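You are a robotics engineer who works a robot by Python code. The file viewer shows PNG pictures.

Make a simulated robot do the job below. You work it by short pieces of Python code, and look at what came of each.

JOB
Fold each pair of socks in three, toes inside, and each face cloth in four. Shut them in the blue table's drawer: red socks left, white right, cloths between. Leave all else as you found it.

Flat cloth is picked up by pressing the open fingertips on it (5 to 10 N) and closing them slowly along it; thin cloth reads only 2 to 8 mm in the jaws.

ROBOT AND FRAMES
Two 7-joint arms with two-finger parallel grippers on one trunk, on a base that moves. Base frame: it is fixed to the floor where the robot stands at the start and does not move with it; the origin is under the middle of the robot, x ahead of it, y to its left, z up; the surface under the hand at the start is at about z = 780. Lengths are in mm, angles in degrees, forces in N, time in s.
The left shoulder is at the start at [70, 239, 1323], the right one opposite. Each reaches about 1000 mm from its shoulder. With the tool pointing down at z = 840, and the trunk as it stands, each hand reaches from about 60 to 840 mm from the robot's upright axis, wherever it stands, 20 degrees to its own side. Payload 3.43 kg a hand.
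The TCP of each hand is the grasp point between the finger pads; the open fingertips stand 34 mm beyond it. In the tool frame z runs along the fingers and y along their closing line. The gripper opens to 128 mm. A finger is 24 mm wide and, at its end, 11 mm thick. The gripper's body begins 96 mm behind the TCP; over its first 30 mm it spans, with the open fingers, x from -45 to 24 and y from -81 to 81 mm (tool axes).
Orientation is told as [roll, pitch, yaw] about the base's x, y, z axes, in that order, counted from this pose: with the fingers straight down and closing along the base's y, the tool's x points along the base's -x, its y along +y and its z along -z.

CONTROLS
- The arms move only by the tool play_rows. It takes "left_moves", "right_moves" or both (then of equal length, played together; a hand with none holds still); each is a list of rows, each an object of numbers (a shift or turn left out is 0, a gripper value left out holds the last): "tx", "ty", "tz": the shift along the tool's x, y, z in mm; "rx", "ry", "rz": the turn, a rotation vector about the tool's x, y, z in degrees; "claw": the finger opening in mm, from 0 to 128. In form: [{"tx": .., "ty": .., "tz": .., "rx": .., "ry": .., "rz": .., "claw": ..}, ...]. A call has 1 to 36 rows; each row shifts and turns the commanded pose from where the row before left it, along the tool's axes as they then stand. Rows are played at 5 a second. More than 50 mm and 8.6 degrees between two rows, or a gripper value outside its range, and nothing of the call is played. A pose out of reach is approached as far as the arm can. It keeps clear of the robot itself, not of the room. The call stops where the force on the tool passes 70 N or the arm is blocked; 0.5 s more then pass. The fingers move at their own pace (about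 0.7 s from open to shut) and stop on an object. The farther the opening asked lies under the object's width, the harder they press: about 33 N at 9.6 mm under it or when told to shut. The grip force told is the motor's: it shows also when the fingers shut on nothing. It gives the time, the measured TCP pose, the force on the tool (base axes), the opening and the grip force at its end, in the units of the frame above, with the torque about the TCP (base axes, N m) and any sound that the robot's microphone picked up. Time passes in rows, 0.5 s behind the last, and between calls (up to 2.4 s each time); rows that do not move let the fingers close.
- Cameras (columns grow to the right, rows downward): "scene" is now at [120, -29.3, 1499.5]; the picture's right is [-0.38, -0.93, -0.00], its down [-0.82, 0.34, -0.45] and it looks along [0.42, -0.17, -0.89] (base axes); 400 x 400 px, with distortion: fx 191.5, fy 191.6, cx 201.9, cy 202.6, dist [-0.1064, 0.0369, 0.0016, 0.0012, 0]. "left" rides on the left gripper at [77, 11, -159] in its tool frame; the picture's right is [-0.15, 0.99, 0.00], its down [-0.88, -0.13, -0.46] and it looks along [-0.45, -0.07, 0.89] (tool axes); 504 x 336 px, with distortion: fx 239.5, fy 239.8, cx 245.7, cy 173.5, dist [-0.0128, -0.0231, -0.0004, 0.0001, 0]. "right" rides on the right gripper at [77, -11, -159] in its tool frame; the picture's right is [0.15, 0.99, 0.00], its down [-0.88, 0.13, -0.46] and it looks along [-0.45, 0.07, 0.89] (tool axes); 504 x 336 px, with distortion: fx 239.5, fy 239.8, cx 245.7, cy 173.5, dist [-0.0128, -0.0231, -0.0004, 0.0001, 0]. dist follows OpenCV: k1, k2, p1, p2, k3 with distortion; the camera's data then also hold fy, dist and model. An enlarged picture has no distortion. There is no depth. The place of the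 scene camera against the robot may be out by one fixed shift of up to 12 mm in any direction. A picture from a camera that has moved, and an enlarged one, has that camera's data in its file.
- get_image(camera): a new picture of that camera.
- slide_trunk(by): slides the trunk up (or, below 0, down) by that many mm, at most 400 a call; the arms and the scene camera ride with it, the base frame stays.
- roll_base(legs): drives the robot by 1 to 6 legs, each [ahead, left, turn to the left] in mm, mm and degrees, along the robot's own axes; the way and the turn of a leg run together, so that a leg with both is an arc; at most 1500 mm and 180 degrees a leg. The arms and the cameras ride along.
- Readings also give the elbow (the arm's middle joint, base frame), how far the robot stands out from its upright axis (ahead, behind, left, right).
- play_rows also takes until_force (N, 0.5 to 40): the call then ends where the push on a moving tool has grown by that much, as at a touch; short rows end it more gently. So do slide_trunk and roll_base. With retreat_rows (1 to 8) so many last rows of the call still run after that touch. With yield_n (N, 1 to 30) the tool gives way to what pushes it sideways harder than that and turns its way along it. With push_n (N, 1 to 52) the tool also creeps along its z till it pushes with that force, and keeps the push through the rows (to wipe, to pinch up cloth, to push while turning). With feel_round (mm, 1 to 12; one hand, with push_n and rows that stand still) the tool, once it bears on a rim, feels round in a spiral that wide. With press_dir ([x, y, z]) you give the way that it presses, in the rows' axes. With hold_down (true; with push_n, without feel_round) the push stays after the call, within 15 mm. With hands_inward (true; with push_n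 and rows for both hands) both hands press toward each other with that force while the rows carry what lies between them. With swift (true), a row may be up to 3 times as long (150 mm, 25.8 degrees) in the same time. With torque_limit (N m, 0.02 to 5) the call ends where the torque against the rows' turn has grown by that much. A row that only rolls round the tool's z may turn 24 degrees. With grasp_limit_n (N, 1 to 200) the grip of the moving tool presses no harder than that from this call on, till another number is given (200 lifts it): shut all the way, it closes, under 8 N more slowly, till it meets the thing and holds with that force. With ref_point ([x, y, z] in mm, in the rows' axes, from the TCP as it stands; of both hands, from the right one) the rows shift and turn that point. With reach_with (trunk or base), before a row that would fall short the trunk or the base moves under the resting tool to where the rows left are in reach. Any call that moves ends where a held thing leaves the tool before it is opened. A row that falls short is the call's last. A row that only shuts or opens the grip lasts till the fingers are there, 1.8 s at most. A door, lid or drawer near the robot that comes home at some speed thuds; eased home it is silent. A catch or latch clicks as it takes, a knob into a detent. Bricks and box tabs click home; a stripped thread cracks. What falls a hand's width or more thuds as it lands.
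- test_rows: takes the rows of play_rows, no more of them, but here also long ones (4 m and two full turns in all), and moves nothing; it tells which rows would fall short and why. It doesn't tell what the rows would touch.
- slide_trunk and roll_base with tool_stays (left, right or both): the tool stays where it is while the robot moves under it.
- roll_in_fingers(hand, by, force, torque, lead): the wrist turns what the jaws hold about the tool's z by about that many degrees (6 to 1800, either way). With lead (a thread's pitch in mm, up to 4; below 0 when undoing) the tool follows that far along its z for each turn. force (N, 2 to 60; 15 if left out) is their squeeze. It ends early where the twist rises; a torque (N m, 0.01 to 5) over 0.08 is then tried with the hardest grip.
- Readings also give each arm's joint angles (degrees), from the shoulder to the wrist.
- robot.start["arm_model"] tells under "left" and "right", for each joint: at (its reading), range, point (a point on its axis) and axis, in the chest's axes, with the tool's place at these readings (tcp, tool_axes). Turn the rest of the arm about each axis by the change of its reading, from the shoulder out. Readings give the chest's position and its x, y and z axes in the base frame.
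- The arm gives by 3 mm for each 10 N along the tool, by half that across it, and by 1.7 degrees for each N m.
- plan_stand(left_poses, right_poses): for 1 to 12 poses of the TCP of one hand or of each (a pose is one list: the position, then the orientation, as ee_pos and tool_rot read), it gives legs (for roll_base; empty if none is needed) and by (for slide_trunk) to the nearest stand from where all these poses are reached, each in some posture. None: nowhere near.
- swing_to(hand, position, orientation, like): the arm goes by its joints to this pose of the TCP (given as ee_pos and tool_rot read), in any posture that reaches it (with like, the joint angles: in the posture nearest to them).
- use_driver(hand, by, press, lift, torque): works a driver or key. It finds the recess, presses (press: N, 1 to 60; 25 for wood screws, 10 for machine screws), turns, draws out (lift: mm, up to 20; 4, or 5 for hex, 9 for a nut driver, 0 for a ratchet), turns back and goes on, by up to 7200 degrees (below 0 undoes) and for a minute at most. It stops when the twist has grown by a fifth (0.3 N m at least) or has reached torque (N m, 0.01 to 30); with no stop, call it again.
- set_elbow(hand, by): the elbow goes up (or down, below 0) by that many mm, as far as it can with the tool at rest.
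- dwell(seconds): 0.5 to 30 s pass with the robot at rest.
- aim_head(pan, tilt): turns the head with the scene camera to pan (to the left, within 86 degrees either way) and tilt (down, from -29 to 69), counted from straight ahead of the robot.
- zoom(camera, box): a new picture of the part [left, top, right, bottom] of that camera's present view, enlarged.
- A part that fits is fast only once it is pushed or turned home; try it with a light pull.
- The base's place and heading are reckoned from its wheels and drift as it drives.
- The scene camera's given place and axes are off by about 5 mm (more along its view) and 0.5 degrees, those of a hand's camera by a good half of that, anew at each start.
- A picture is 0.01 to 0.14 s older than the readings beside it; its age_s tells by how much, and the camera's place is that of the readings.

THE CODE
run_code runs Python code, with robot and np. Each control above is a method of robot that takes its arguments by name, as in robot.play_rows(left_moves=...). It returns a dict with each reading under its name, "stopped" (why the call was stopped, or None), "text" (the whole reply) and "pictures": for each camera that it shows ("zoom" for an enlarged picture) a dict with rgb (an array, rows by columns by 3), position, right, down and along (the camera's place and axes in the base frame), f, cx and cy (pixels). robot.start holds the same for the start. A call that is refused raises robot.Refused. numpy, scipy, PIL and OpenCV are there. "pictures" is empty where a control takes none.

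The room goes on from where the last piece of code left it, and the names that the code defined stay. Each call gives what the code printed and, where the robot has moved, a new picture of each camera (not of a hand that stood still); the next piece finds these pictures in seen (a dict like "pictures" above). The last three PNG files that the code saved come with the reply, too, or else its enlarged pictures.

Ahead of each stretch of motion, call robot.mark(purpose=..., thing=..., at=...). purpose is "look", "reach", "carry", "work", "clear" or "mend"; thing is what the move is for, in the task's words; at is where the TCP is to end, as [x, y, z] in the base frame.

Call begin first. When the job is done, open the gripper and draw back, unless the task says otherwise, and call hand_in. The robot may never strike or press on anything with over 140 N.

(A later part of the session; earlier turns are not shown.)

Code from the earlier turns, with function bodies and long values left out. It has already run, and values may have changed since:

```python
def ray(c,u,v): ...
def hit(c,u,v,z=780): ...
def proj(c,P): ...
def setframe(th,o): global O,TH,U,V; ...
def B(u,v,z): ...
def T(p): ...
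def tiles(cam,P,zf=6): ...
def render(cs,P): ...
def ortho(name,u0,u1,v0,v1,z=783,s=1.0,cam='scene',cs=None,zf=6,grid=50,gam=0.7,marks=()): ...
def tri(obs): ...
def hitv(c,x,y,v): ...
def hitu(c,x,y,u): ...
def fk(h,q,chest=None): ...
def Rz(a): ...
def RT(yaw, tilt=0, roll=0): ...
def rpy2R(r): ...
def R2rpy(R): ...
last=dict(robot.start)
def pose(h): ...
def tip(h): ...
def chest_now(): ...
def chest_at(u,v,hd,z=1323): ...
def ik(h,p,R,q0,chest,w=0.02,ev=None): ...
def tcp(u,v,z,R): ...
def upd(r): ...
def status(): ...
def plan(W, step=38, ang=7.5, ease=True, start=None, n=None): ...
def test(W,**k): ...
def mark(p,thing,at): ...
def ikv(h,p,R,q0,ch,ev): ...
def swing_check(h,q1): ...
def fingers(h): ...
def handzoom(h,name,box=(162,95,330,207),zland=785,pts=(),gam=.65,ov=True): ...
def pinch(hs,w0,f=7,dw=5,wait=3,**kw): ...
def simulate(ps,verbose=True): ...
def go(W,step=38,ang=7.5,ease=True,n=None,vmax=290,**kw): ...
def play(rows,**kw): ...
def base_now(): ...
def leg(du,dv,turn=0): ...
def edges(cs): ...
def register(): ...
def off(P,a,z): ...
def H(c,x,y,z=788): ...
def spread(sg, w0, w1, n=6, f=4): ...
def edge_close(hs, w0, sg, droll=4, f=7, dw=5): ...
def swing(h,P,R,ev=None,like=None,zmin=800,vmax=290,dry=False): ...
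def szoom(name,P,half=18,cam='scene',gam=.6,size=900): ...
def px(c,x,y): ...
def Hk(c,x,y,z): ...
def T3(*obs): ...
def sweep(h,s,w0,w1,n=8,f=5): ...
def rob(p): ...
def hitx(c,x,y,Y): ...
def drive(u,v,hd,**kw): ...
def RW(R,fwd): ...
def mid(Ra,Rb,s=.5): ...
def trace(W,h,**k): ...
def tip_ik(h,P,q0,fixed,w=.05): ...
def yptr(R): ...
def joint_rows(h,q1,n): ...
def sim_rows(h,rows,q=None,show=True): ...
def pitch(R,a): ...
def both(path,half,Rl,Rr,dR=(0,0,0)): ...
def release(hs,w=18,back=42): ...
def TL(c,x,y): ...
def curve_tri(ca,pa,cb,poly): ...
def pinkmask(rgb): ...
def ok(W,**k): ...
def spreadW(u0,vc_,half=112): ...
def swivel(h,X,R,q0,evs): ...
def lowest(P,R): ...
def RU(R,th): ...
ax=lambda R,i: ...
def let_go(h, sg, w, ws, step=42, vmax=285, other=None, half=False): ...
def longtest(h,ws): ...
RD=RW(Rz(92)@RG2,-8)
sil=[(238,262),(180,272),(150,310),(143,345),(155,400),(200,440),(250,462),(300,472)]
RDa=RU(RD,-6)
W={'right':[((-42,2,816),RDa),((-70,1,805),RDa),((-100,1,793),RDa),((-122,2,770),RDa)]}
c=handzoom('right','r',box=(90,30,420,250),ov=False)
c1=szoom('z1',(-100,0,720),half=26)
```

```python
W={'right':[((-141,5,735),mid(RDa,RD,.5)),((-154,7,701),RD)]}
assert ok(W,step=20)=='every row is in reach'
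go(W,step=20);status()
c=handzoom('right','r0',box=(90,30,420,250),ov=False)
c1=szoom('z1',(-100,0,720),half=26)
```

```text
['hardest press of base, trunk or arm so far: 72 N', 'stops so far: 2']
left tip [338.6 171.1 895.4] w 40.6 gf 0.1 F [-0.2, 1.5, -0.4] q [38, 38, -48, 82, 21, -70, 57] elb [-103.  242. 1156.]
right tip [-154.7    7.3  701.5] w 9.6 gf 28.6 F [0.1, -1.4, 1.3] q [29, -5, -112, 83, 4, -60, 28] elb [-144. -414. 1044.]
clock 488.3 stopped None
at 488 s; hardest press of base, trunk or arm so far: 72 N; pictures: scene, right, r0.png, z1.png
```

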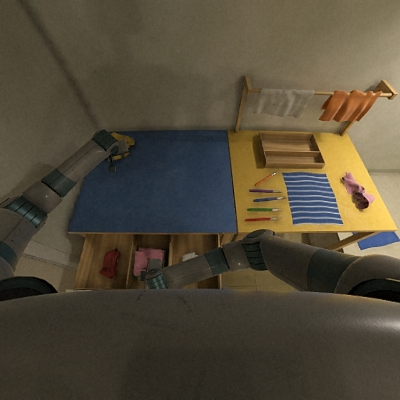

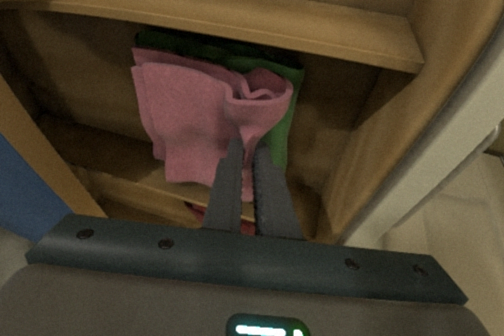

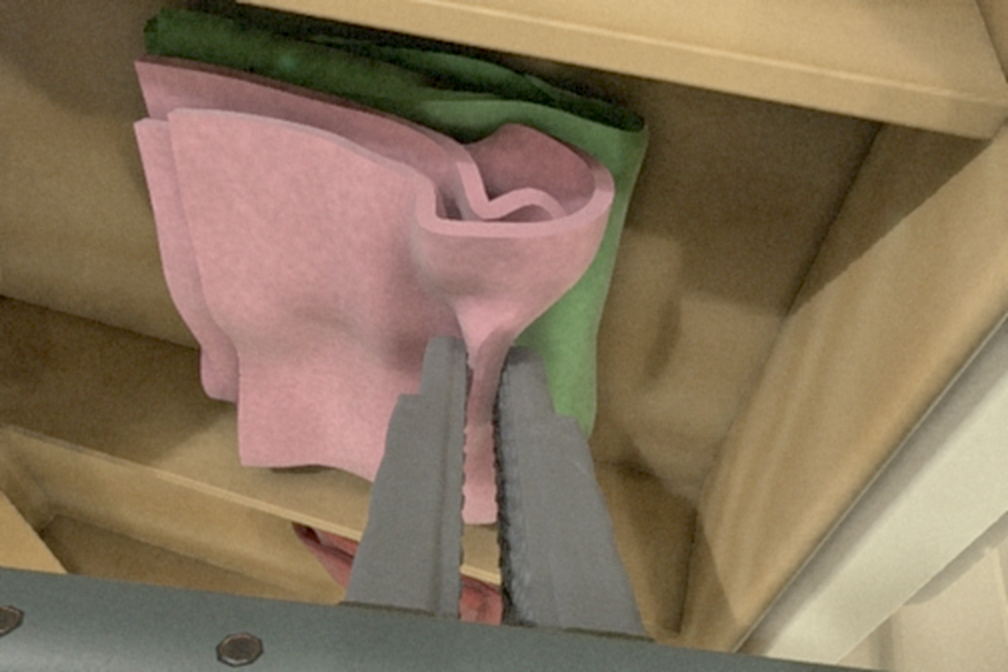

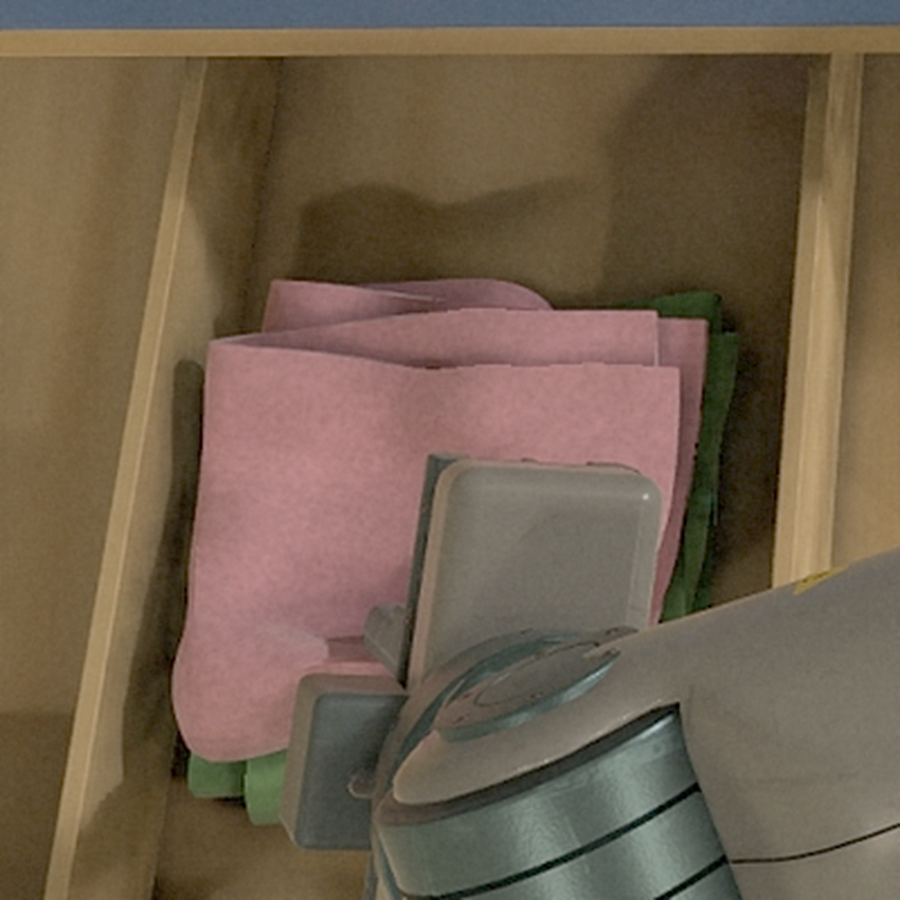

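```python
go({'right':[((-160,4,701),RD)]},ease=False)
mark('clear','pink face cloth',(-120,-110,860))
p0=tip('right');z=ax(RD,2)
let_go('right',0,27,[(p0-z*22,None,27),(p0-z*75+[8,0,0],None,28),((-130,-100,860),RW(RD,-4),30)],step=34,half=True);status()
c=handzoom('right','r',box=(120,30,420,230),ov=False)
c1=szoom('z1',(-110,0,700),half=22)
```

```text
['hardest press of base, trunk or arm so far: 72 N', 'stops so far: 2']
['hardest press of base, trunk or arm so far: 72 N', 'stops so far: 2']
left tip [338.6 171.2 895.5] w 40.6 gf 0.1 F [0.3, 1.3, -0.9] q [38, 38, -48, 82, 21, -70, 57] elb [-103.  243. 1156.]
right tip [-129.6  -99.3  859.1] w 29.6 gf 0.0 F [-0.3, -0.9, -1.1] q [41, 10, -106, 120, 16, -78, 27] elb [ -64. -527. 1093.]
clock 496.7 stopped None
at 497 s; hardest press of base, trunk or arm so far: 72 N; pictures: scene, right, r.png, z1.png
```

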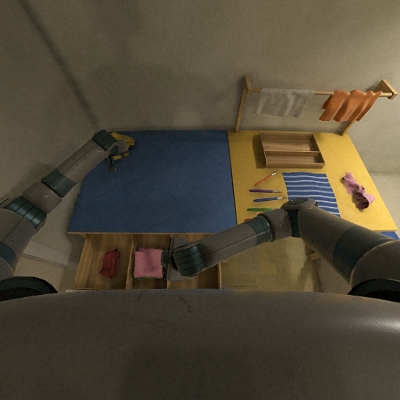

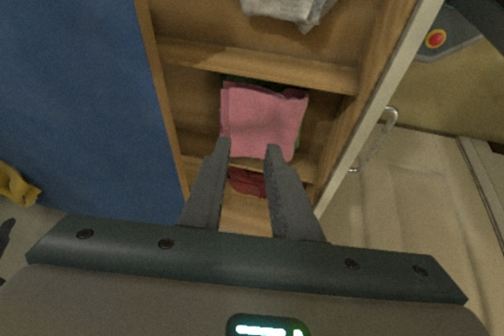

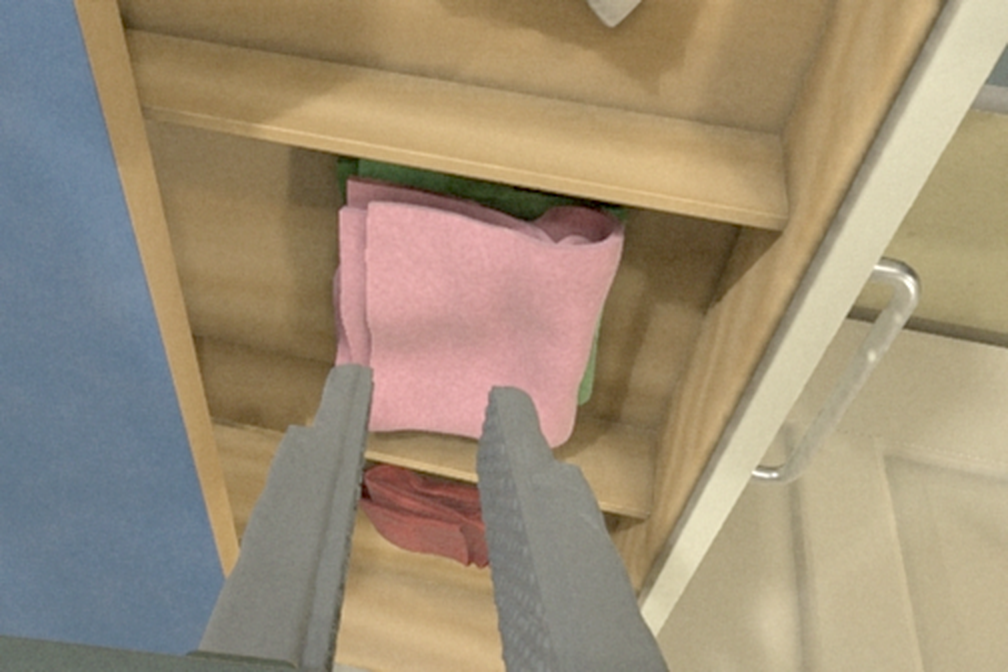

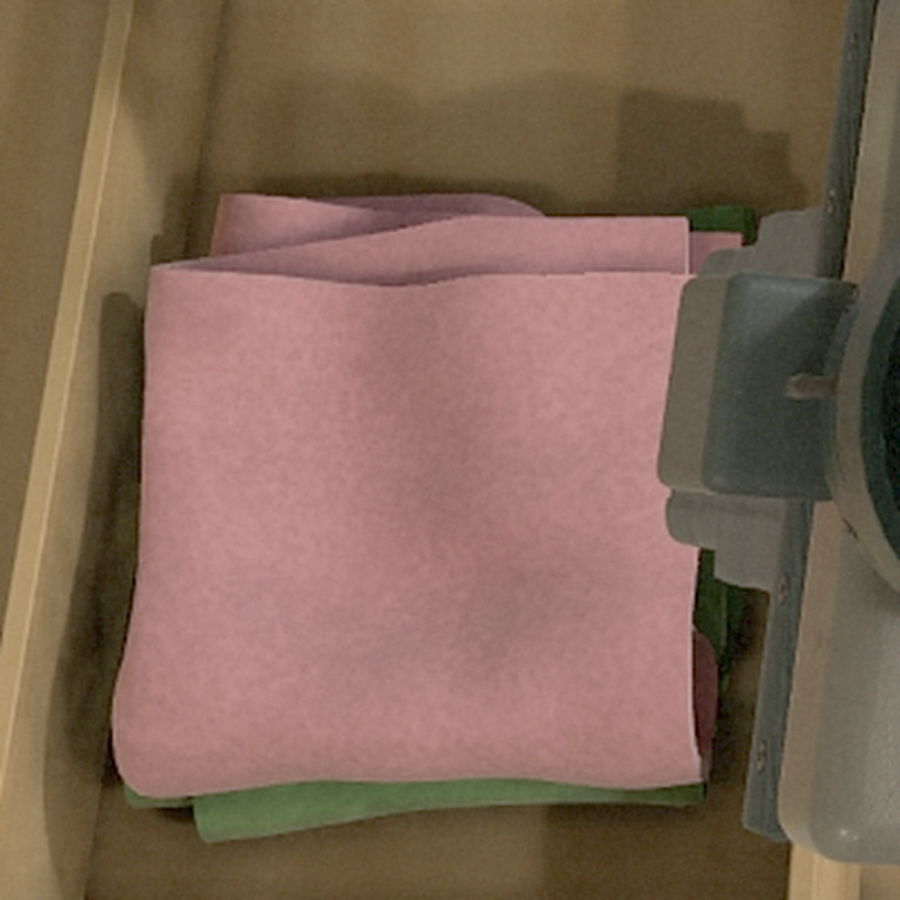

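```python
print('fold R',T3(TL(c,620,240),(c1,699,776)),'c3',T3(TL(c,341,208),(c1,688,217)),'c1',T3(TL(c,349,180),(c1,742,234)))
print('fold L',T3(TL(c,562,443),(c1,122,770)))
cl=szoom('z2',(490,215,800),half=42,cam='left')
c1=szoom('z1',(510,240,800),half=22)
cr=szoom('z3',(490,215,800),half=40,cam='right')
```

```text
fold R (array([-182.9,  -63.7,  704.3]), array([0.9, 0.9])) c3 (array([-56.5, -47.7, 696.7]), array([0.2, 0.2])) c1 (array([-59.7, -60.6, 693.8]), array([0., 0.]))
fold L (array([-183.5,   64.7,  705.9]), array([0.9, 0.9]))
at 497 s; hardest press of base, trunk or arm so far: 72 N; pictures: z2.png, z1.png, z3.png
```

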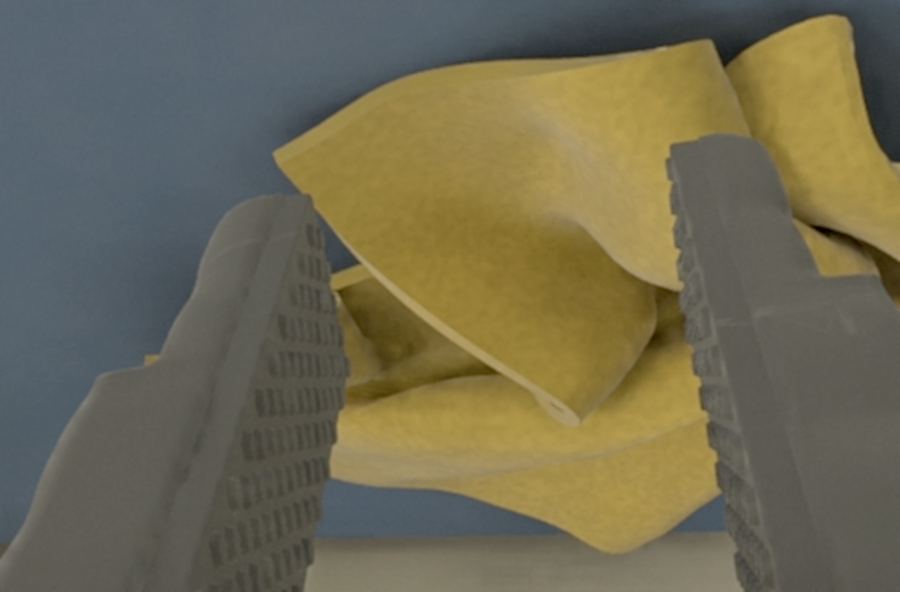

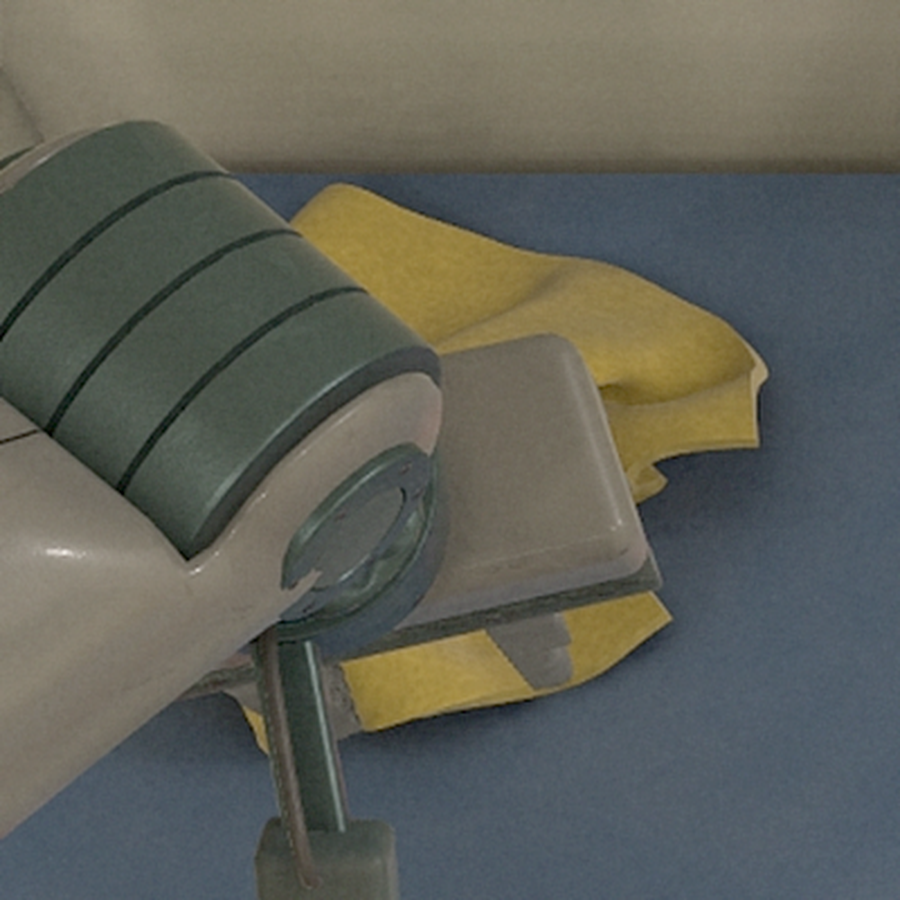

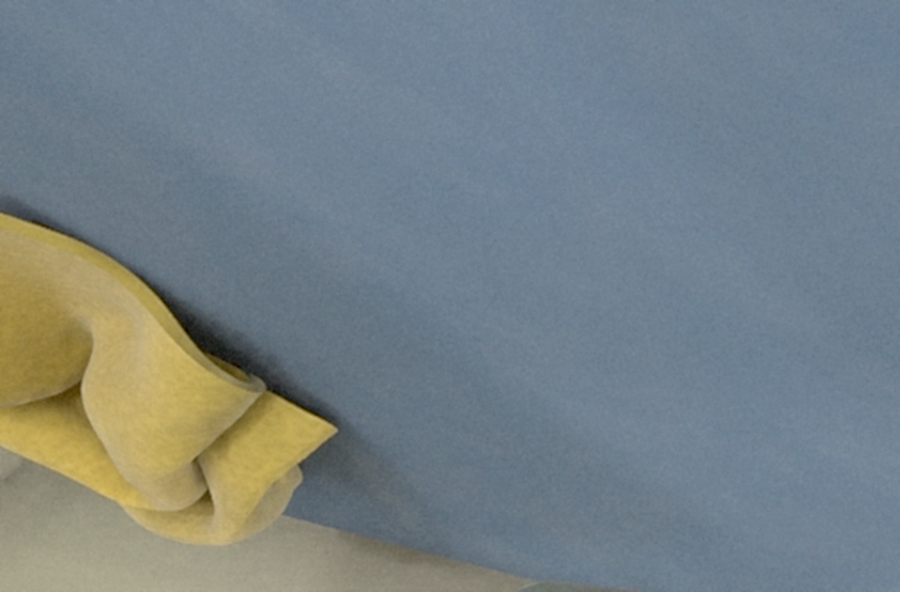

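```python
Y1,e=T3((cl,275,157),(c1,671,619));print(Y1,e)
print('edge A');
for xy in [(330,125),(385,92),(450,72)]: print(curve_tri(cl,xy,c1,[(671,619),(630,652),(580,682),(530,696),(450,708),(365,730)]))
print('edge B',curve_tri(cl,(298,187),c1,[(671,619),(652,592),(630,565)]))
for xy in [(330,228),(400,290),(480,350),(565,415)]: print(xy,[Hk(cl,*xy,z).tolist() for z in (785,795,810,830)])
print(T3((cl,712,42),(cr,262,382)))
```

```text
[456.3 170.1 789.2] [0.4 0.4]
edge A
(array([485.2, 190.1, 754.9]), np.float64(0.0), array([662., 626.]))
(array([471.7, 200.6, 755.4]), np.float64(0.0), array([619., 658.]))
(array([448.9, 209.1, 768.4]), np.float64(0.0), array([562., 687.]))
edge B (array([464. , 175.9, 790.4]), np.float64(0.2), array([656., 598.]))
(330, 228) [[485.6, 187.3, 785.0], [472.2, 183.9, 795.0], [451.9, 178.9, 810.0], [424.9, 172.1, 830.0]]
(400, 290) [[509.8, 209.1, 785.0], [495.3, 204.7, 795.0], [473.5, 198.2, 810.0], [444.4, 189.6, 830.0]]
(480, 350) [[536.5, 236.5, 785.0], [520.8, 230.9, 795.0], [497.2, 222.6, 810.0], [465.7, 211.6, 830.0]]
(565, 415) [[570.1, 270.5, 785.0], [552.9, 263.5, 795.0], [527.1, 253.0, 810.0], [492.7, 238.9, 830.0]]
(array([415.9, 255.9, 784.3]), array([0.7, 0.7]))
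at 497 s; hardest press of base, trunk or arm so far: 72 N; pictures: none, as the robot has not moved
```

```python
print(Hk(cl,330,125,786),Hk(cl,385,92,785),Hk(cl,450,72,785))
mark('reach','yellow face cloth',tip('left')+[70,0,0])
r=upd(robot.roll_base(legs=[[70,0,0]]));print(r['stopped'],[l for l in r['text'].split('\n') if not l.startswith(('left_','right_','chest','head','trunk'))])
register();status();print(base_now())
RP=RT(37,33,4.5)
W={'left':[((440,166,835),RP,40),((467.4,184.8,789),RP,40)]};trace(W,'left');print(ok(W))
```

```text
[448.2 180.5 786. ] [437.9 190.2 785. ] [430.5 202.4 785. ]
None ['clock: 498.8', 'robot x, y, heading: [48.4, -253.7, -20.5]', 'stands out: [770.0, 300.0, 570.0, 360.0]', 'hardest press of base, trunk or arm so far: 72 N', 'stops so far: 2']
reg du,dv,dth -0.7 0.9 0.07 30 35 [ 0.17 -0.01]
left tip [407.8 171.  895.2] w 40.6 gf 0.0 F [-0.6, 1.3, -0.7] q [38, 38, -48, 82, 21, -70, 57] elb [ -34.  243. 1156.]
right tip [-60.  -99.7 859.8] w 29.6 gf 0.2 F [0.2, -1.5, -0.9] q [41, 10, -106, 120, 17, -78, 27] elb [   6. -527. 1094.]
clock 498.8 stopped None
(np.float64(-339.47542440276555), np.float64(-239.65219281132434), np.float64(0.1231547919630458))
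1 [ 39  34 -48  76  19 -71  60] 0.0 [ -20.  224. 1147.]
2 [ 41  29 -48  67  15 -71  65] 0.0 [   1.  188. 1141.]
3 [ 43  23 -48  55  13 -67  68] 0.0 [  24.  150. 1141.]
4 [ 46  19 -49  41  13 -58  66] 0.0 [  44.  120. 1149.]
5 [ 48  17 -49  32  13 -53  64] 0.0 [  57.  101. 1157.]
every row is in reach
at 499 s; hardest press of base, trunk or arm so far: 72 N; pictures: scene, right, left, 970_zoom.png, 971_zoom.png, 972_zoom.png
```

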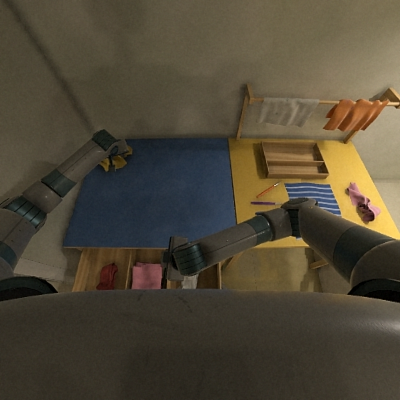

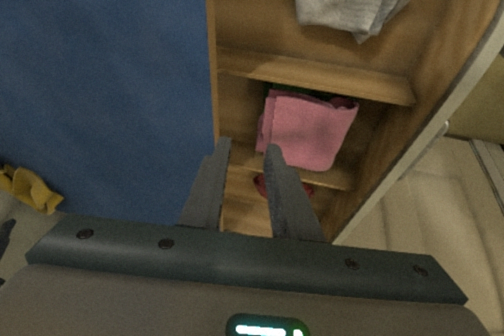

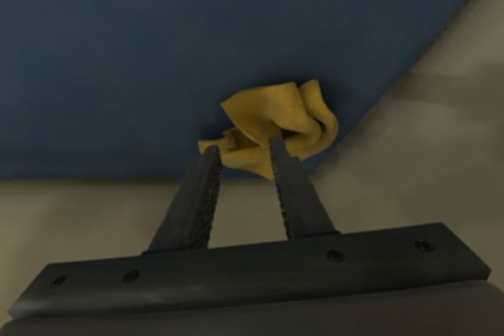

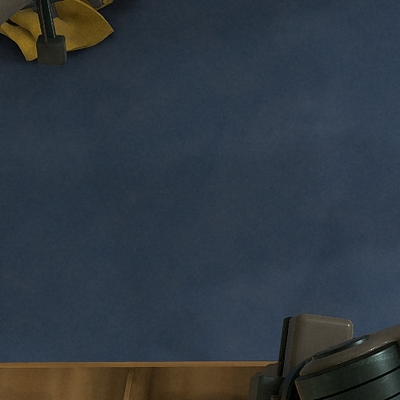

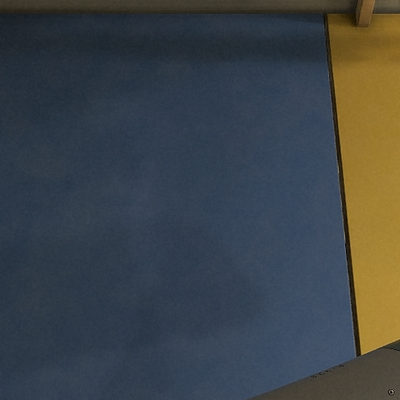

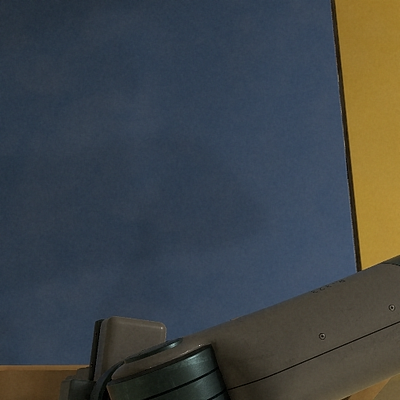

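```python
cl0=szoom('z2',(480,200,800),half=42,cam='left')
mark('reach','yellow face cloth',(467,185,789))
go({'left':[((446,170,828),RP,40)]});status()
c=handzoom('left','l',box=(160,75,340,195),zland=788,pts=[Y1])
```

```text
['hardest press of base, trunk or arm so far: 72 N', 'stops so far: 2']
left tip [445.8 168.9 828.6] w 40.6 gf 0.1 F [-0.7, 2.2, -0.8] q [43, 23, -47, 55, 13, -67, 67] elb [  22.  148. 1141.]
right tip [-59.9 -99.9 860. ] w 29.6 gf 0.2 F [-0.4, -1.5, -0.5] q [41, 10, -106, 120, 17, -78, 27] elb [   6. -527. 1094.]
clock 501.2 stopped None
at 501 s; hardest press of base, trunk or arm so far: 72 N; pictures: scene, left, z2.png, l.png
```

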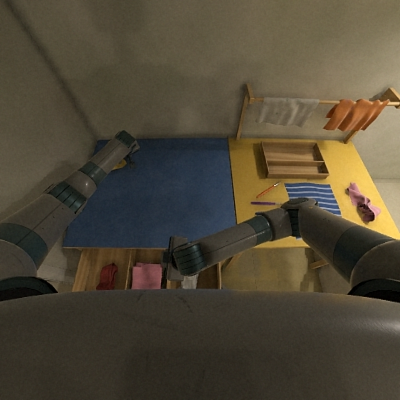

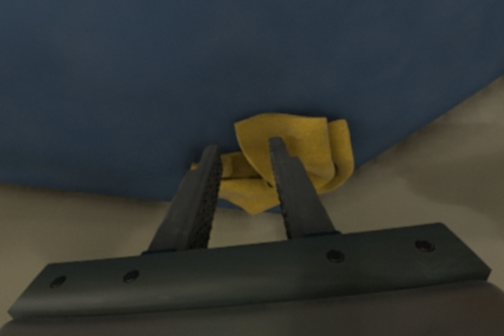

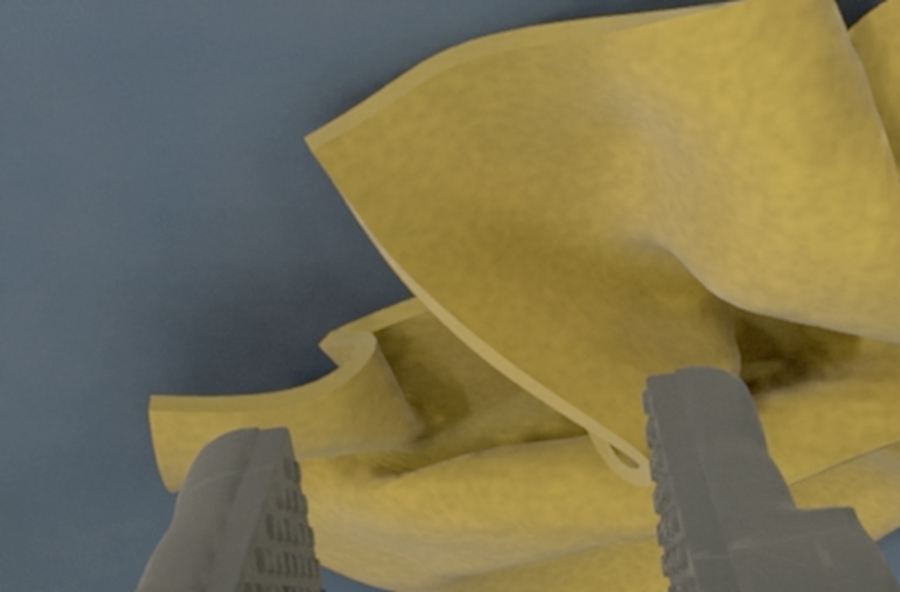

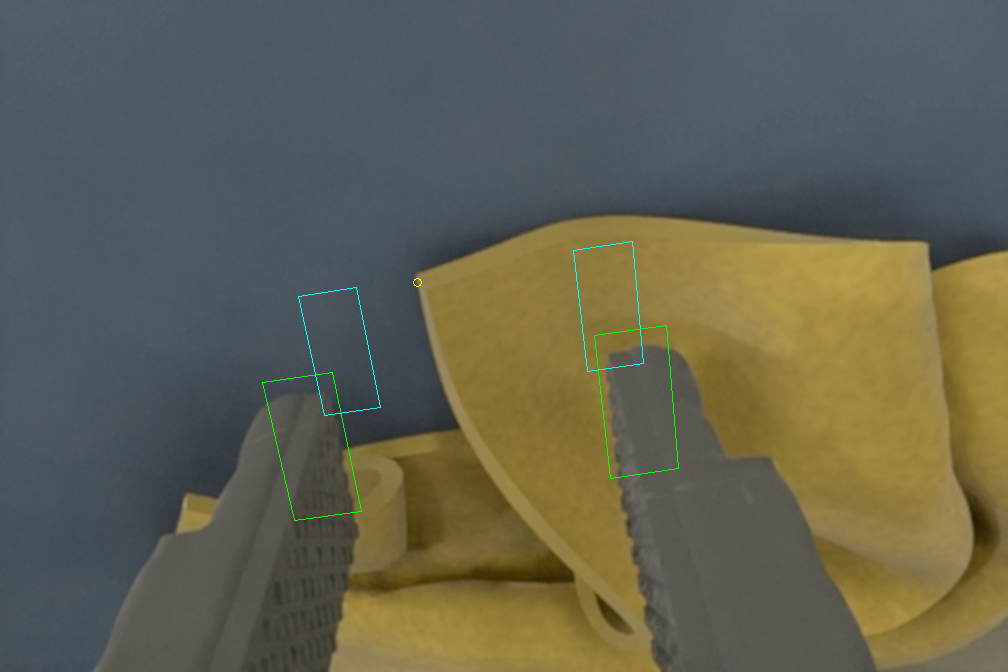

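```python
W={'left':[((469.3,186.8,789.5),RP,40)]};assert ok(W,step=25)=='every row is in reach'
go(W,step=25);status()
play({'left':[{},{},{}]},push_n=7);status()
c0=handzoom('left','l0',box=(160,75,340,195),zland=0)
edge_close(['left'],40,{'left':-1},droll=5,f=7);status()
cl=handzoom('left','l',box=(160,75,340,195),ov=False)
```

```text
['hardest press of base, trunk or arm so far: 72 N', 'stops so far: 2']
left tip [469.6 186.7 790.2] w 40.4 gf 0.2 F [-1.3, 0.7, 0.3] q [47, 17, -47, 34, 12, -54, 64] elb [  53.  103. 1155.]
right tip [-60.1 -99.9 860.1] w 29.6 gf 0.1 F [0.0, -1.8, -0.2] q [41, 10, -106, 120, 17, -78, 27] elb [   6. -527. 1094.]
clock 502.6 stopped None
['hardest press of base, trunk or arm so far: 72 N', 'stops so far: 2']
left tip [471.  187.9 788.3] w 40.6 gf 0.3 F [-3.8, -0.2, 6.8] q [48, 16, -47, 30, 12, -52, 63] elb [  58.   95. 1159.]
right tip [ -60.5 -100.6  860.1] w 29.6 gf 0.0 F [0.0, -1.5, -0.1] q [41, 10, -106, 120, 17, -78, 27] elb [   6. -527. 1094.]
clock 503.7 stopped None
['hardest press of base, trunk or arm so far: 72 N', 'stops so far: 2']
left tip [463.4 201.3 789.2] w 3.2 gf 19.5 F [-0.7, -0.3, 8.4] q [50, 14, -48, 25, 10, -53, 64] elb [  68.   81. 1167.]
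right tip [ -60.4 -100.7  860.2] w 29.6 gf 0.0 F [-0.3, -1.5, 0.0] q [41, 10, -106, 120, 17, -78, 27] elb [   6. -527. 1094.]
clock 506.1 stopped None
at 506 s; hardest press of base, trunk or arm so far: 72 N; pictures: scene, left, l0.png, l.png
```

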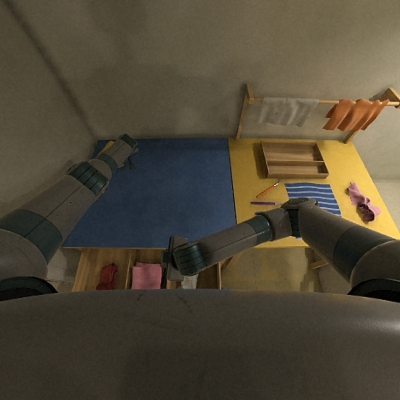

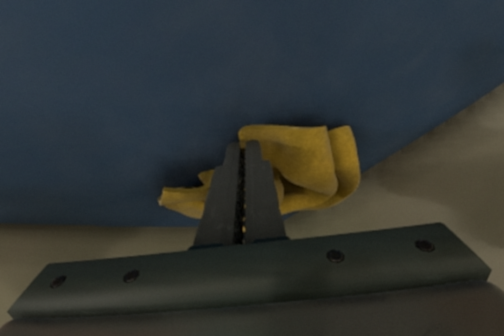

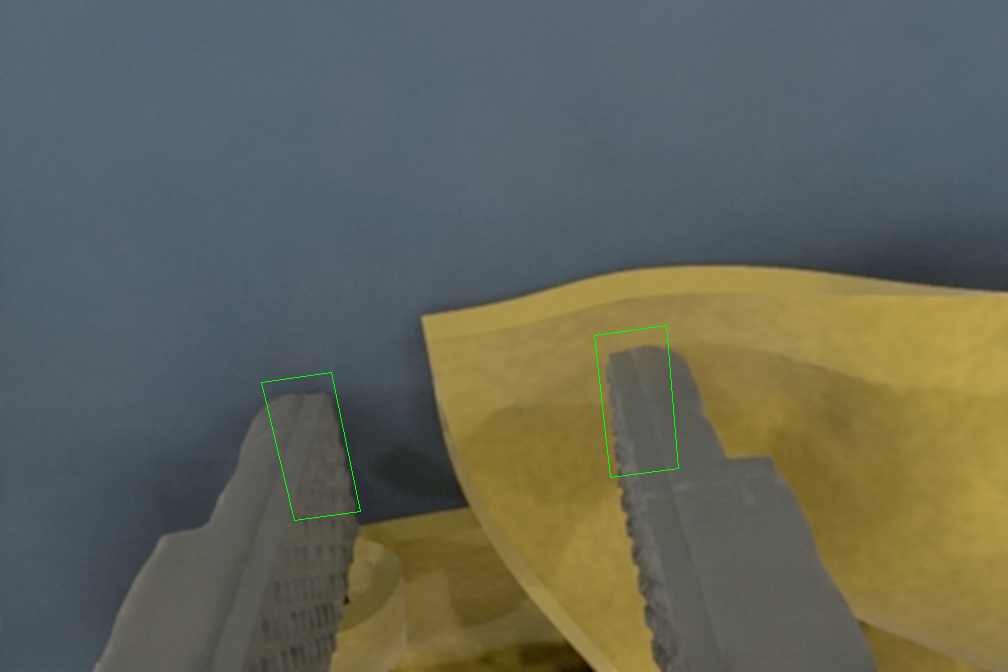

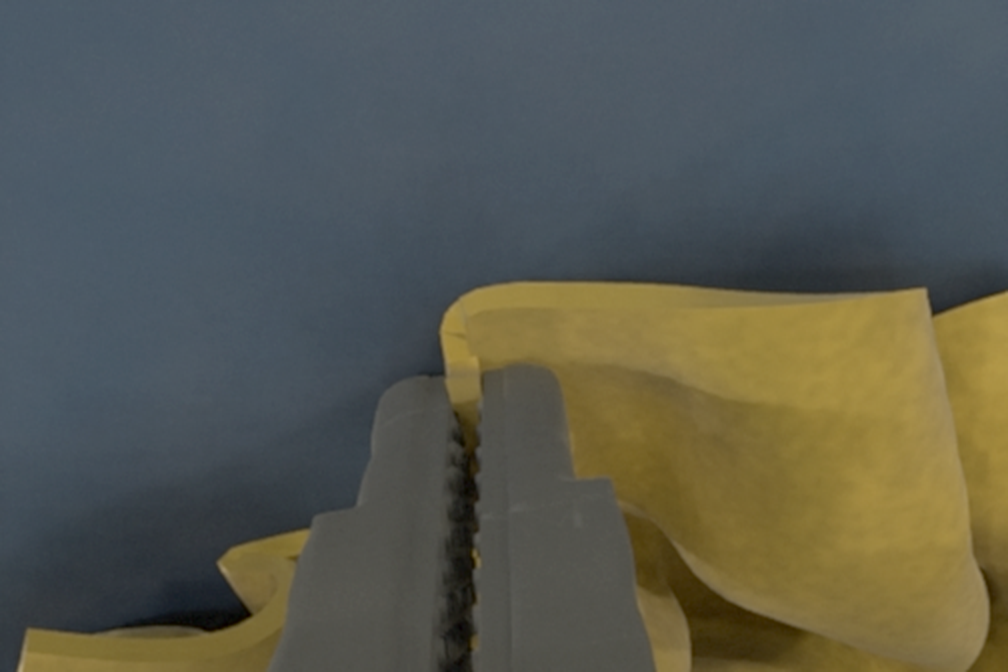

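```python
def maxelb(W,**k):
    rows,ps=plan(W,**k);X,Ri,Ci=ps['left'];ch=chest_now();q=np.array(last['left_joint angles'],float);out=[]
    for i in range(1,len(X)):
        q,e,pts=ik('left',X[i],Ri[i],q,ch);S,E,Wr=pts[1],pts[3],pts[5];a=(Wr-S)/np.linalg.norm(Wr-S);C=S+a*((E-S)@a);r=np.linalg.norm(E-C)
        out.append((round(E[1]),round(C[1]+r*np.sqrt(1-a[1]**2))))
    return out
Rp=pose('left')[1];RH_=Rz(68)@RW(RT(-90,30),34);print(ax(RH_,2))
W={'left':[((452,175,865),mid(Rp,RH_,.15)),((425,50,1000),mid(Rp,RH_,.5)),((390,-125,1110),mid(Rp,RH_,.85)),((372,-240,1155),RH_)]}
trace(W,'left',step=40);print(maxelb(W,step=40));print(ok(W,step=40))
```

```text
[ 0.64500463  0.26170891 -0.7179676 ]
1 [ 48  18 -49  37  10 -60  63] 0.0 [  53.  109. 1158.]
2 [ 46  22 -50  52  10 -68  61] 0.0 [  36.  141. 1153.]
3 [ 45  25 -51  62  11 -74  59] 0.0 [  28.  160. 1154.]
4 [ 45  27 -52  70  11 -79  56] 0.0 [  25.  171. 1157.]
5 [ 46  28 -53  76  11 -84  54] 0.0 [  26.  176. 1162.]
6 [ 47  28 -55  82  12 -88  52] 0.0 [  31.  176. 1167.]
7 [ 48  27 -56  86  12 -92  49] 0.0 [  37.  173. 1172.]
8 [ 50  26 -58  90  12 -96  47] 0.0 [  45.  166. 1178.]
9 [ 52  25 -59  93  13 -99  44] 0.0 [  55.  157. 1185.]
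10 [  53   23  -61   96   13 -102   42] 0.0 [  65.  144. 1191.]
11 [  55   21  -62   98   14 -105   40] 0.0 [  76.  128. 1199.]
12 [  57   18  -64   99   15 -107   38] 0.0 [  88.  109. 1207.]
13 [  59   16  -65   99   15 -110   36] 0.0 [  98.   89. 1215.]
14 [  61   12  -66   99   16 -111   35] 0.0 [ 108.   64. 1224.]
15 [  62    9  -67   98   16 -113   33] 0.0 [ 116.   37. 1233.]
16 [  64    6  -68   96   17 -114   32] 0.0 [ 121.   14. 1241.]
17 [  64    4  -68   96   17 -114   32] 0.0 [ 123.    3. 1246.]
[(109, 129), (141, 168), (160, 190), (171, 202), (176, 207), (176, 207), (173, 203), (166, 196), (157, 186), (144, 172), (128, 155), (109, 136), (89, 114), (64, 88), (37, 60), (14, 37), (3, 25)]
every row is in reach
at 506 s; hardest press of base, trunk or arm so far: 72 N; pictures: scene
```

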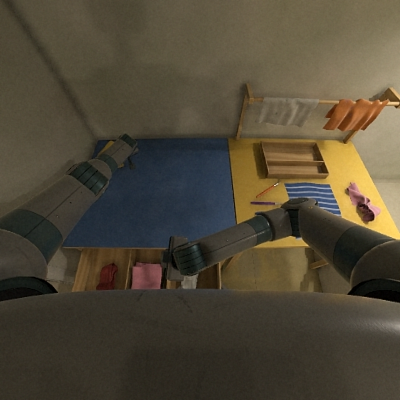

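```python
mark('work','yellow face cloth',(372,-240,1155))
go(W,step=36);status()
for i in range(10): robot.get_image(camera='scene')
c1=szoom('z1',(372,-240,990),half=36)
cl=szoom('z3',(372,-240,1000),half=90,cam='left')
```

```text
['hardest press of base, trunk or arm so far: 72 N', 'stops so far: 2']
left tip [ 372.5 -236.8 1152.3] w 2.6 gf 32.8 F [0.0, 1.6, -1.3] q [64, 5, -67, 97, 17, -115, 31] elb [ 122.    4. 1241.]
right tip [ -59.8 -100.9  860.1] w 29.6 gf 0.1 F [0.3, -1.8, -0.2] q [41, 10, -106, 120, 17, -78, 27] elb [   6. -527. 1094.]
clock 511.1 stopped None
at 513 s; hardest press of base, trunk or arm so far: 72 N; pictures: scene, left, z1.png, z3.png
```

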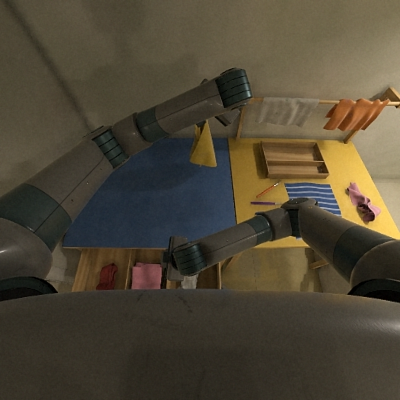

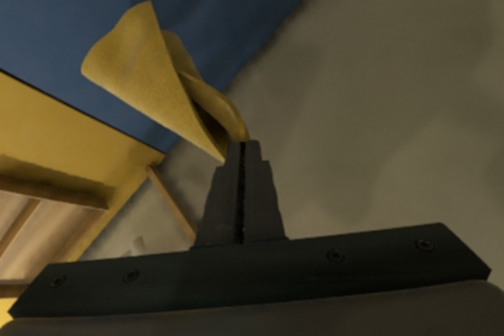

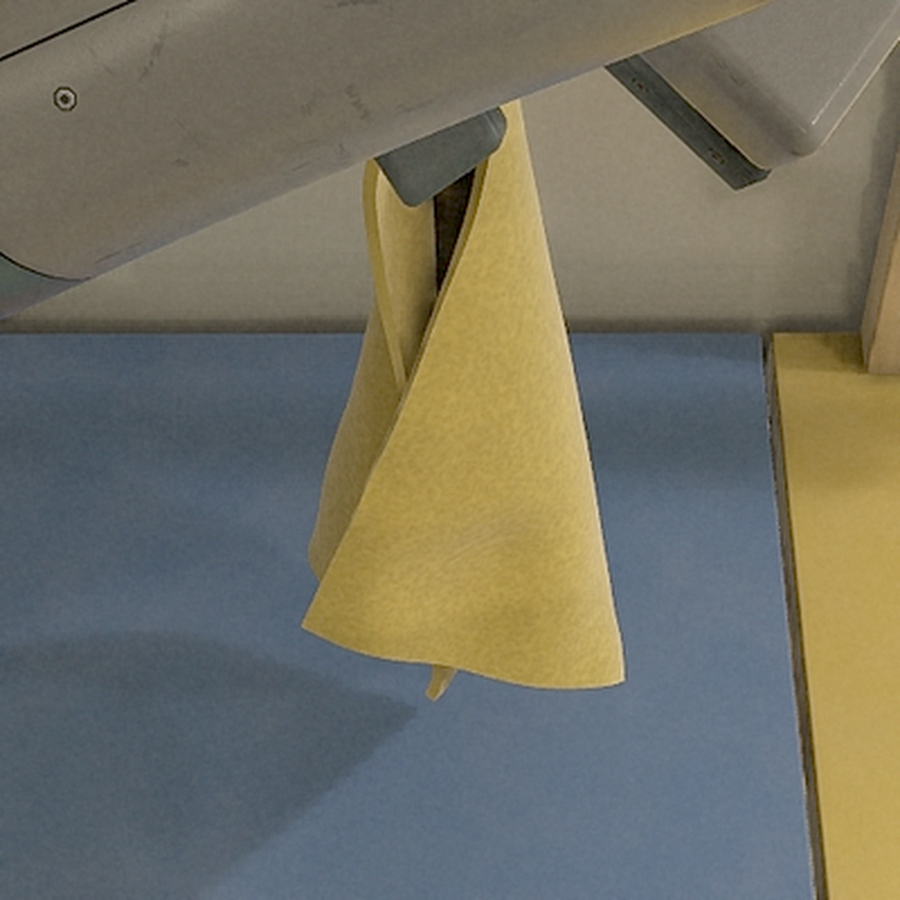

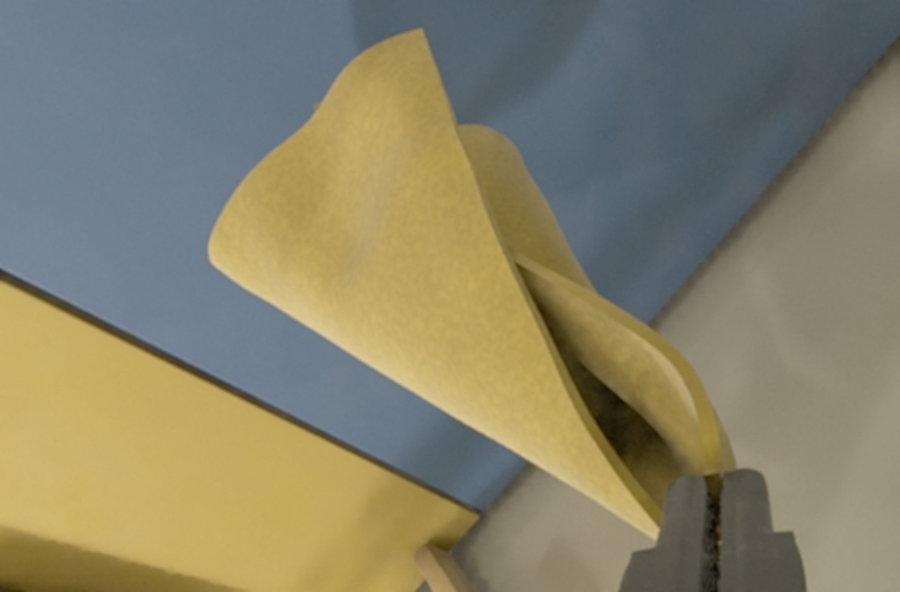

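```python
for i in range(8): robot.get_image(camera='scene')
c1=szoom('z1',(372,-240,990),half=36)
cl=szoom('z3',(372,-240,1000),half=90,cam='left')
print(T(c1['position']),T(cl['position']))
```

```text
[-210.98638397 -240.66040387 1597.5       ] [ 198.2510345  -233.02985182 1266.5       ]
at 516 s; hardest press of base, trunk or arm so far: 72 N; pictures: z1.png, z3.png
```

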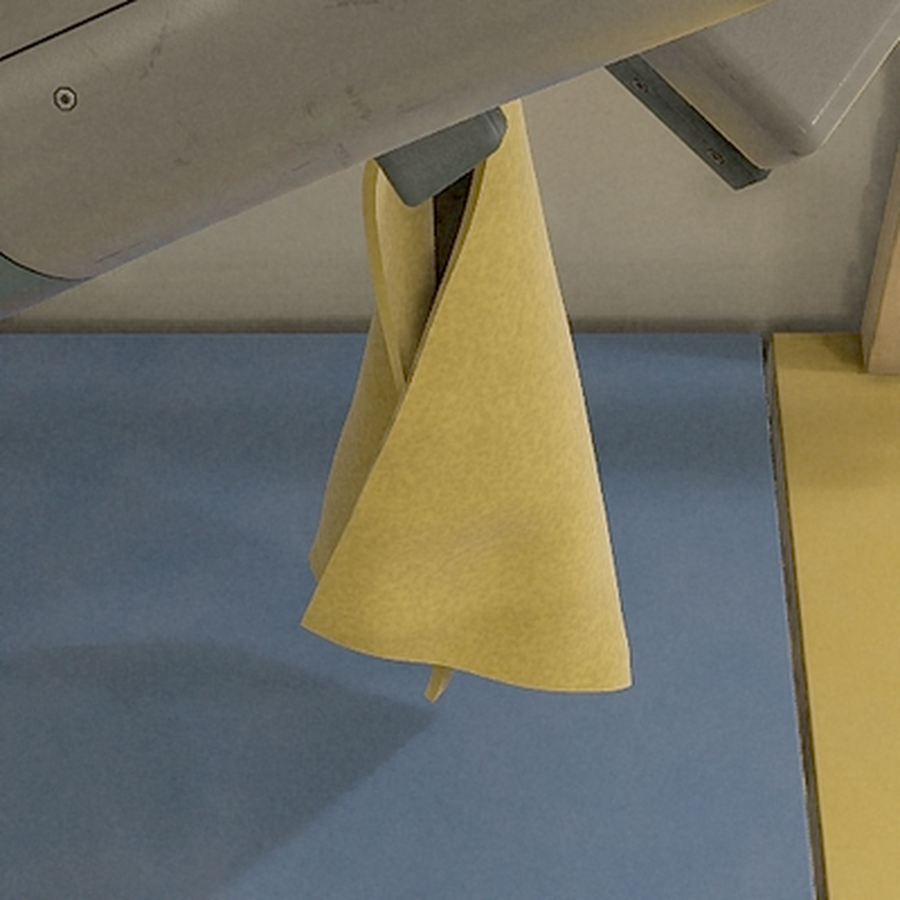

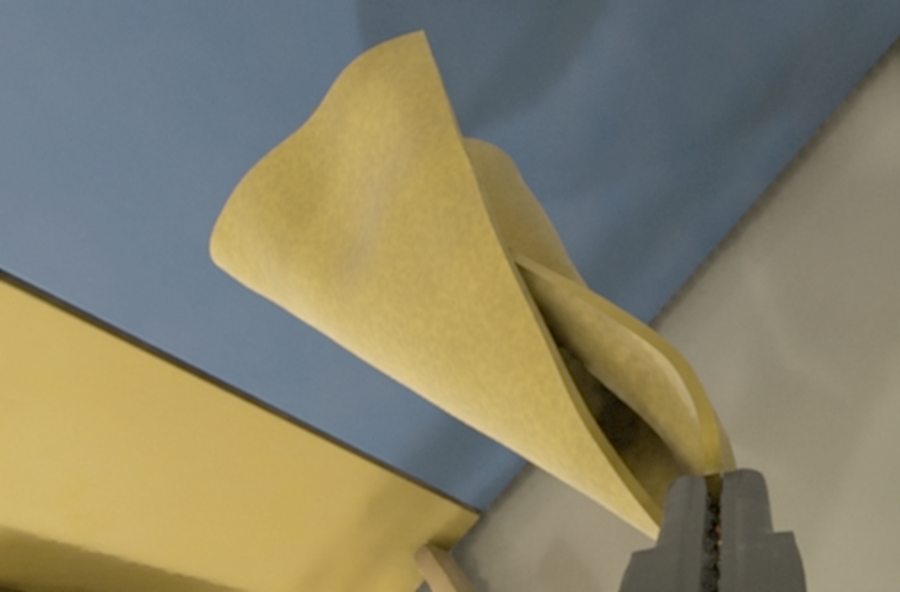

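```python
Ya,e=T3((c1,301,625),(cl,423,31));print(Ya,e)
bot=[(301,625),(340,645),(380,659),(440,665),(500,683),(560,692),(631,686)]
for xy in [(380,44),(345,68),(312,115),(250,168),(209,248)]: print(xy,curve_tri(cl,xy,c1,bot))
side=[(301,625),(330,565),(365,485),(405,388),(440,290),(475,200)]
for xy in [(440,78),(462,137),(510,255),(560,358)]: print(xy,curve_tri(cl,xy,c1,side))
print('back bulge',curve_tri(cl,(490,143),c1,[(316,580),(308,555),(325,480)]))
cr=robot.get_image(camera='right')['pictures']['right'];print(proj(cr,B(*Ya)))
```

```text
[ 319.1 -187.   965.5] [0.5 0.5]
(380, 44) (array([ 313.2, -200.1,  962.5]), np.float64(0.0), array([337., 644.]))
(345, 68) (array([ 312.3, -213.9,  955.7]), np.float64(0.0), array([377., 658.]))
(312, 115) (array([ 316.6, -233.1,  947.1]), np.float64(0.4), array([431., 664.]))
(250, 168) (array([ 316.7, -263.4,  934.8]), np.float64(0.6), array([517., 686.]))
(209, 248) (array([ 327.6, -299.1,  920.1]), np.float64(0.8), array([611., 688.]))
(440, 78) (array([ 330. , -193.3,  970.6]), np.float64(0.0), array([318., 591.]))
(462, 137) (array([ 336.3, -203.8,  993.8]), np.float64(0.2), array([345., 531.]))
(510, 255) (array([ 344. , -223.2, 1045.5]), np.float64(0.0), array([399., 402.]))
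(560, 358) (array([ 356. , -236.5, 1080.6]), np.float64(0.0), array([440., 290.]))
back bulge (array([ 388.9, -187.3,  911.5]), np.float64(0.0), array([314., 575.]))
[239745.7           649.04533614]
at 516 s; hardest press of base, trunk or arm so far: 72 N; pictures: none, as the robot has not moved
```

```python
Rp=pose('left')[1];RH2=RT(70,2,-24);print(ax(RH2,2))
W={'left':[((366,-232,1152),mid(Rp,RH2,.5)),((360,-225,1150),RH2)]}
trace(W,'left');print(maxelb(W));print(ok(W))
```

```text
[ 0.3931118  -0.10915258 -0.91298895]
1 [  63    4  -66   95   16 -115   34] 0.0 [ 121.   -1. 1237.]
2 [  65    4  -66   94   20 -115   42] 0.0 [ 126.    1. 1247.]
3 [  65    4  -66   93   23 -115   49] 0.0 [ 128.    2. 1253.]
4 [  66    4  -65   93   25 -115   56] 0.0 [ 129.    3. 1255.]
5 [  66    4  -63   92   27 -115   62] 0.0 [ 130.    4. 1256.]
6 [  65    4  -62   92   29 -115   68] 0.0 [ 129.    5. 1254.]
7 [  65    4  -60   92   30 -115   74] 0.0 [ 127.    7. 1251.]
8 [  64    5  -57   92   30 -115   80] 0.0 [ 125.    8. 1246.]
9 [  63    5  -55   92   30 -115   85] 0.0 [ 123.    9. 1240.]
10 [  61    5  -52   92   30 -115   90] 0.0 [ 119.   10. 1232.]
11 [  60    4  -49   93   30 -115   95] 0.0 [ 114.   10. 1223.]
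12 [  58    4  -46   94   29 -115  100] 0.0 [ 109.    9. 1214.]
13 [  57    4  -43   95   29 -115  105] 0.0 [ 104.    9. 1204.]
14 [  55    4  -40   96   28 -115  110] 0.0 [  97.    7. 1193.]
15 [  53    3  -38   97   27 -114  114] 0.0 [  92.    6. 1184.]
16 [  53    3  -36   97   27 -114  116] 0.0 [  89.    5. 1180.]
[(-1, 27), (1, 27), (2, 29), (3, 32), (4, 35), (5, 41), (7, 47), (8, 54), (9, 62), (10, 70), (10, 80), (9, 90), (9, 100), (7, 111), (6, 120), (5, 124)]
every row is in reach
at 516 s; hardest press of base, trunk or arm so far: 72 N; pictures: scene
```

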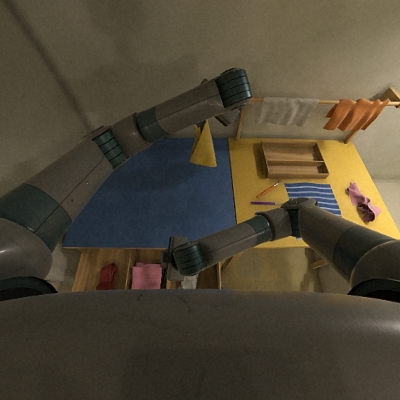

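```python
RH2=RT(70,2,-27)
W={'left':[((366,-232,1152),mid(Rp,RH2,.5)),((360,-225,1150),RH2)]};assert ok(W)=='every row is in reach'
mark('work','yellow face cloth',(360,-225,1150))
go(W);status()
for i in range(14): robot.get_image(camera='scene')
c1=szoom('z1',(360,-225,990),half=36)
cl=szoom('z3',(360,-225,1000),half=90,cam='left')
```

```text
['hardest press of base, trunk or arm so far: 72 N', 'stops so far: 2']
left tip [ 360.2 -225.2 1150.2] w 2.6 gf 32.9 F [0.2, -0.2, -1.1] q [60, 14, -52, 101, 40, -104, 130] elb [ 107.   74. 1228.]
right tip [ -59.9 -100.5  860.1] w 29.6 gf 0.0 F [0.1, -1.7, -0.3] q [41, 10, -106, 120, 17, -78, 27] elb [   6. -527. 1094.]
clock 519.7 stopped None
at 522 s; hardest press of base, trunk or arm so far: 72 N; pictures: scene, left, z1.png, z3.png
```

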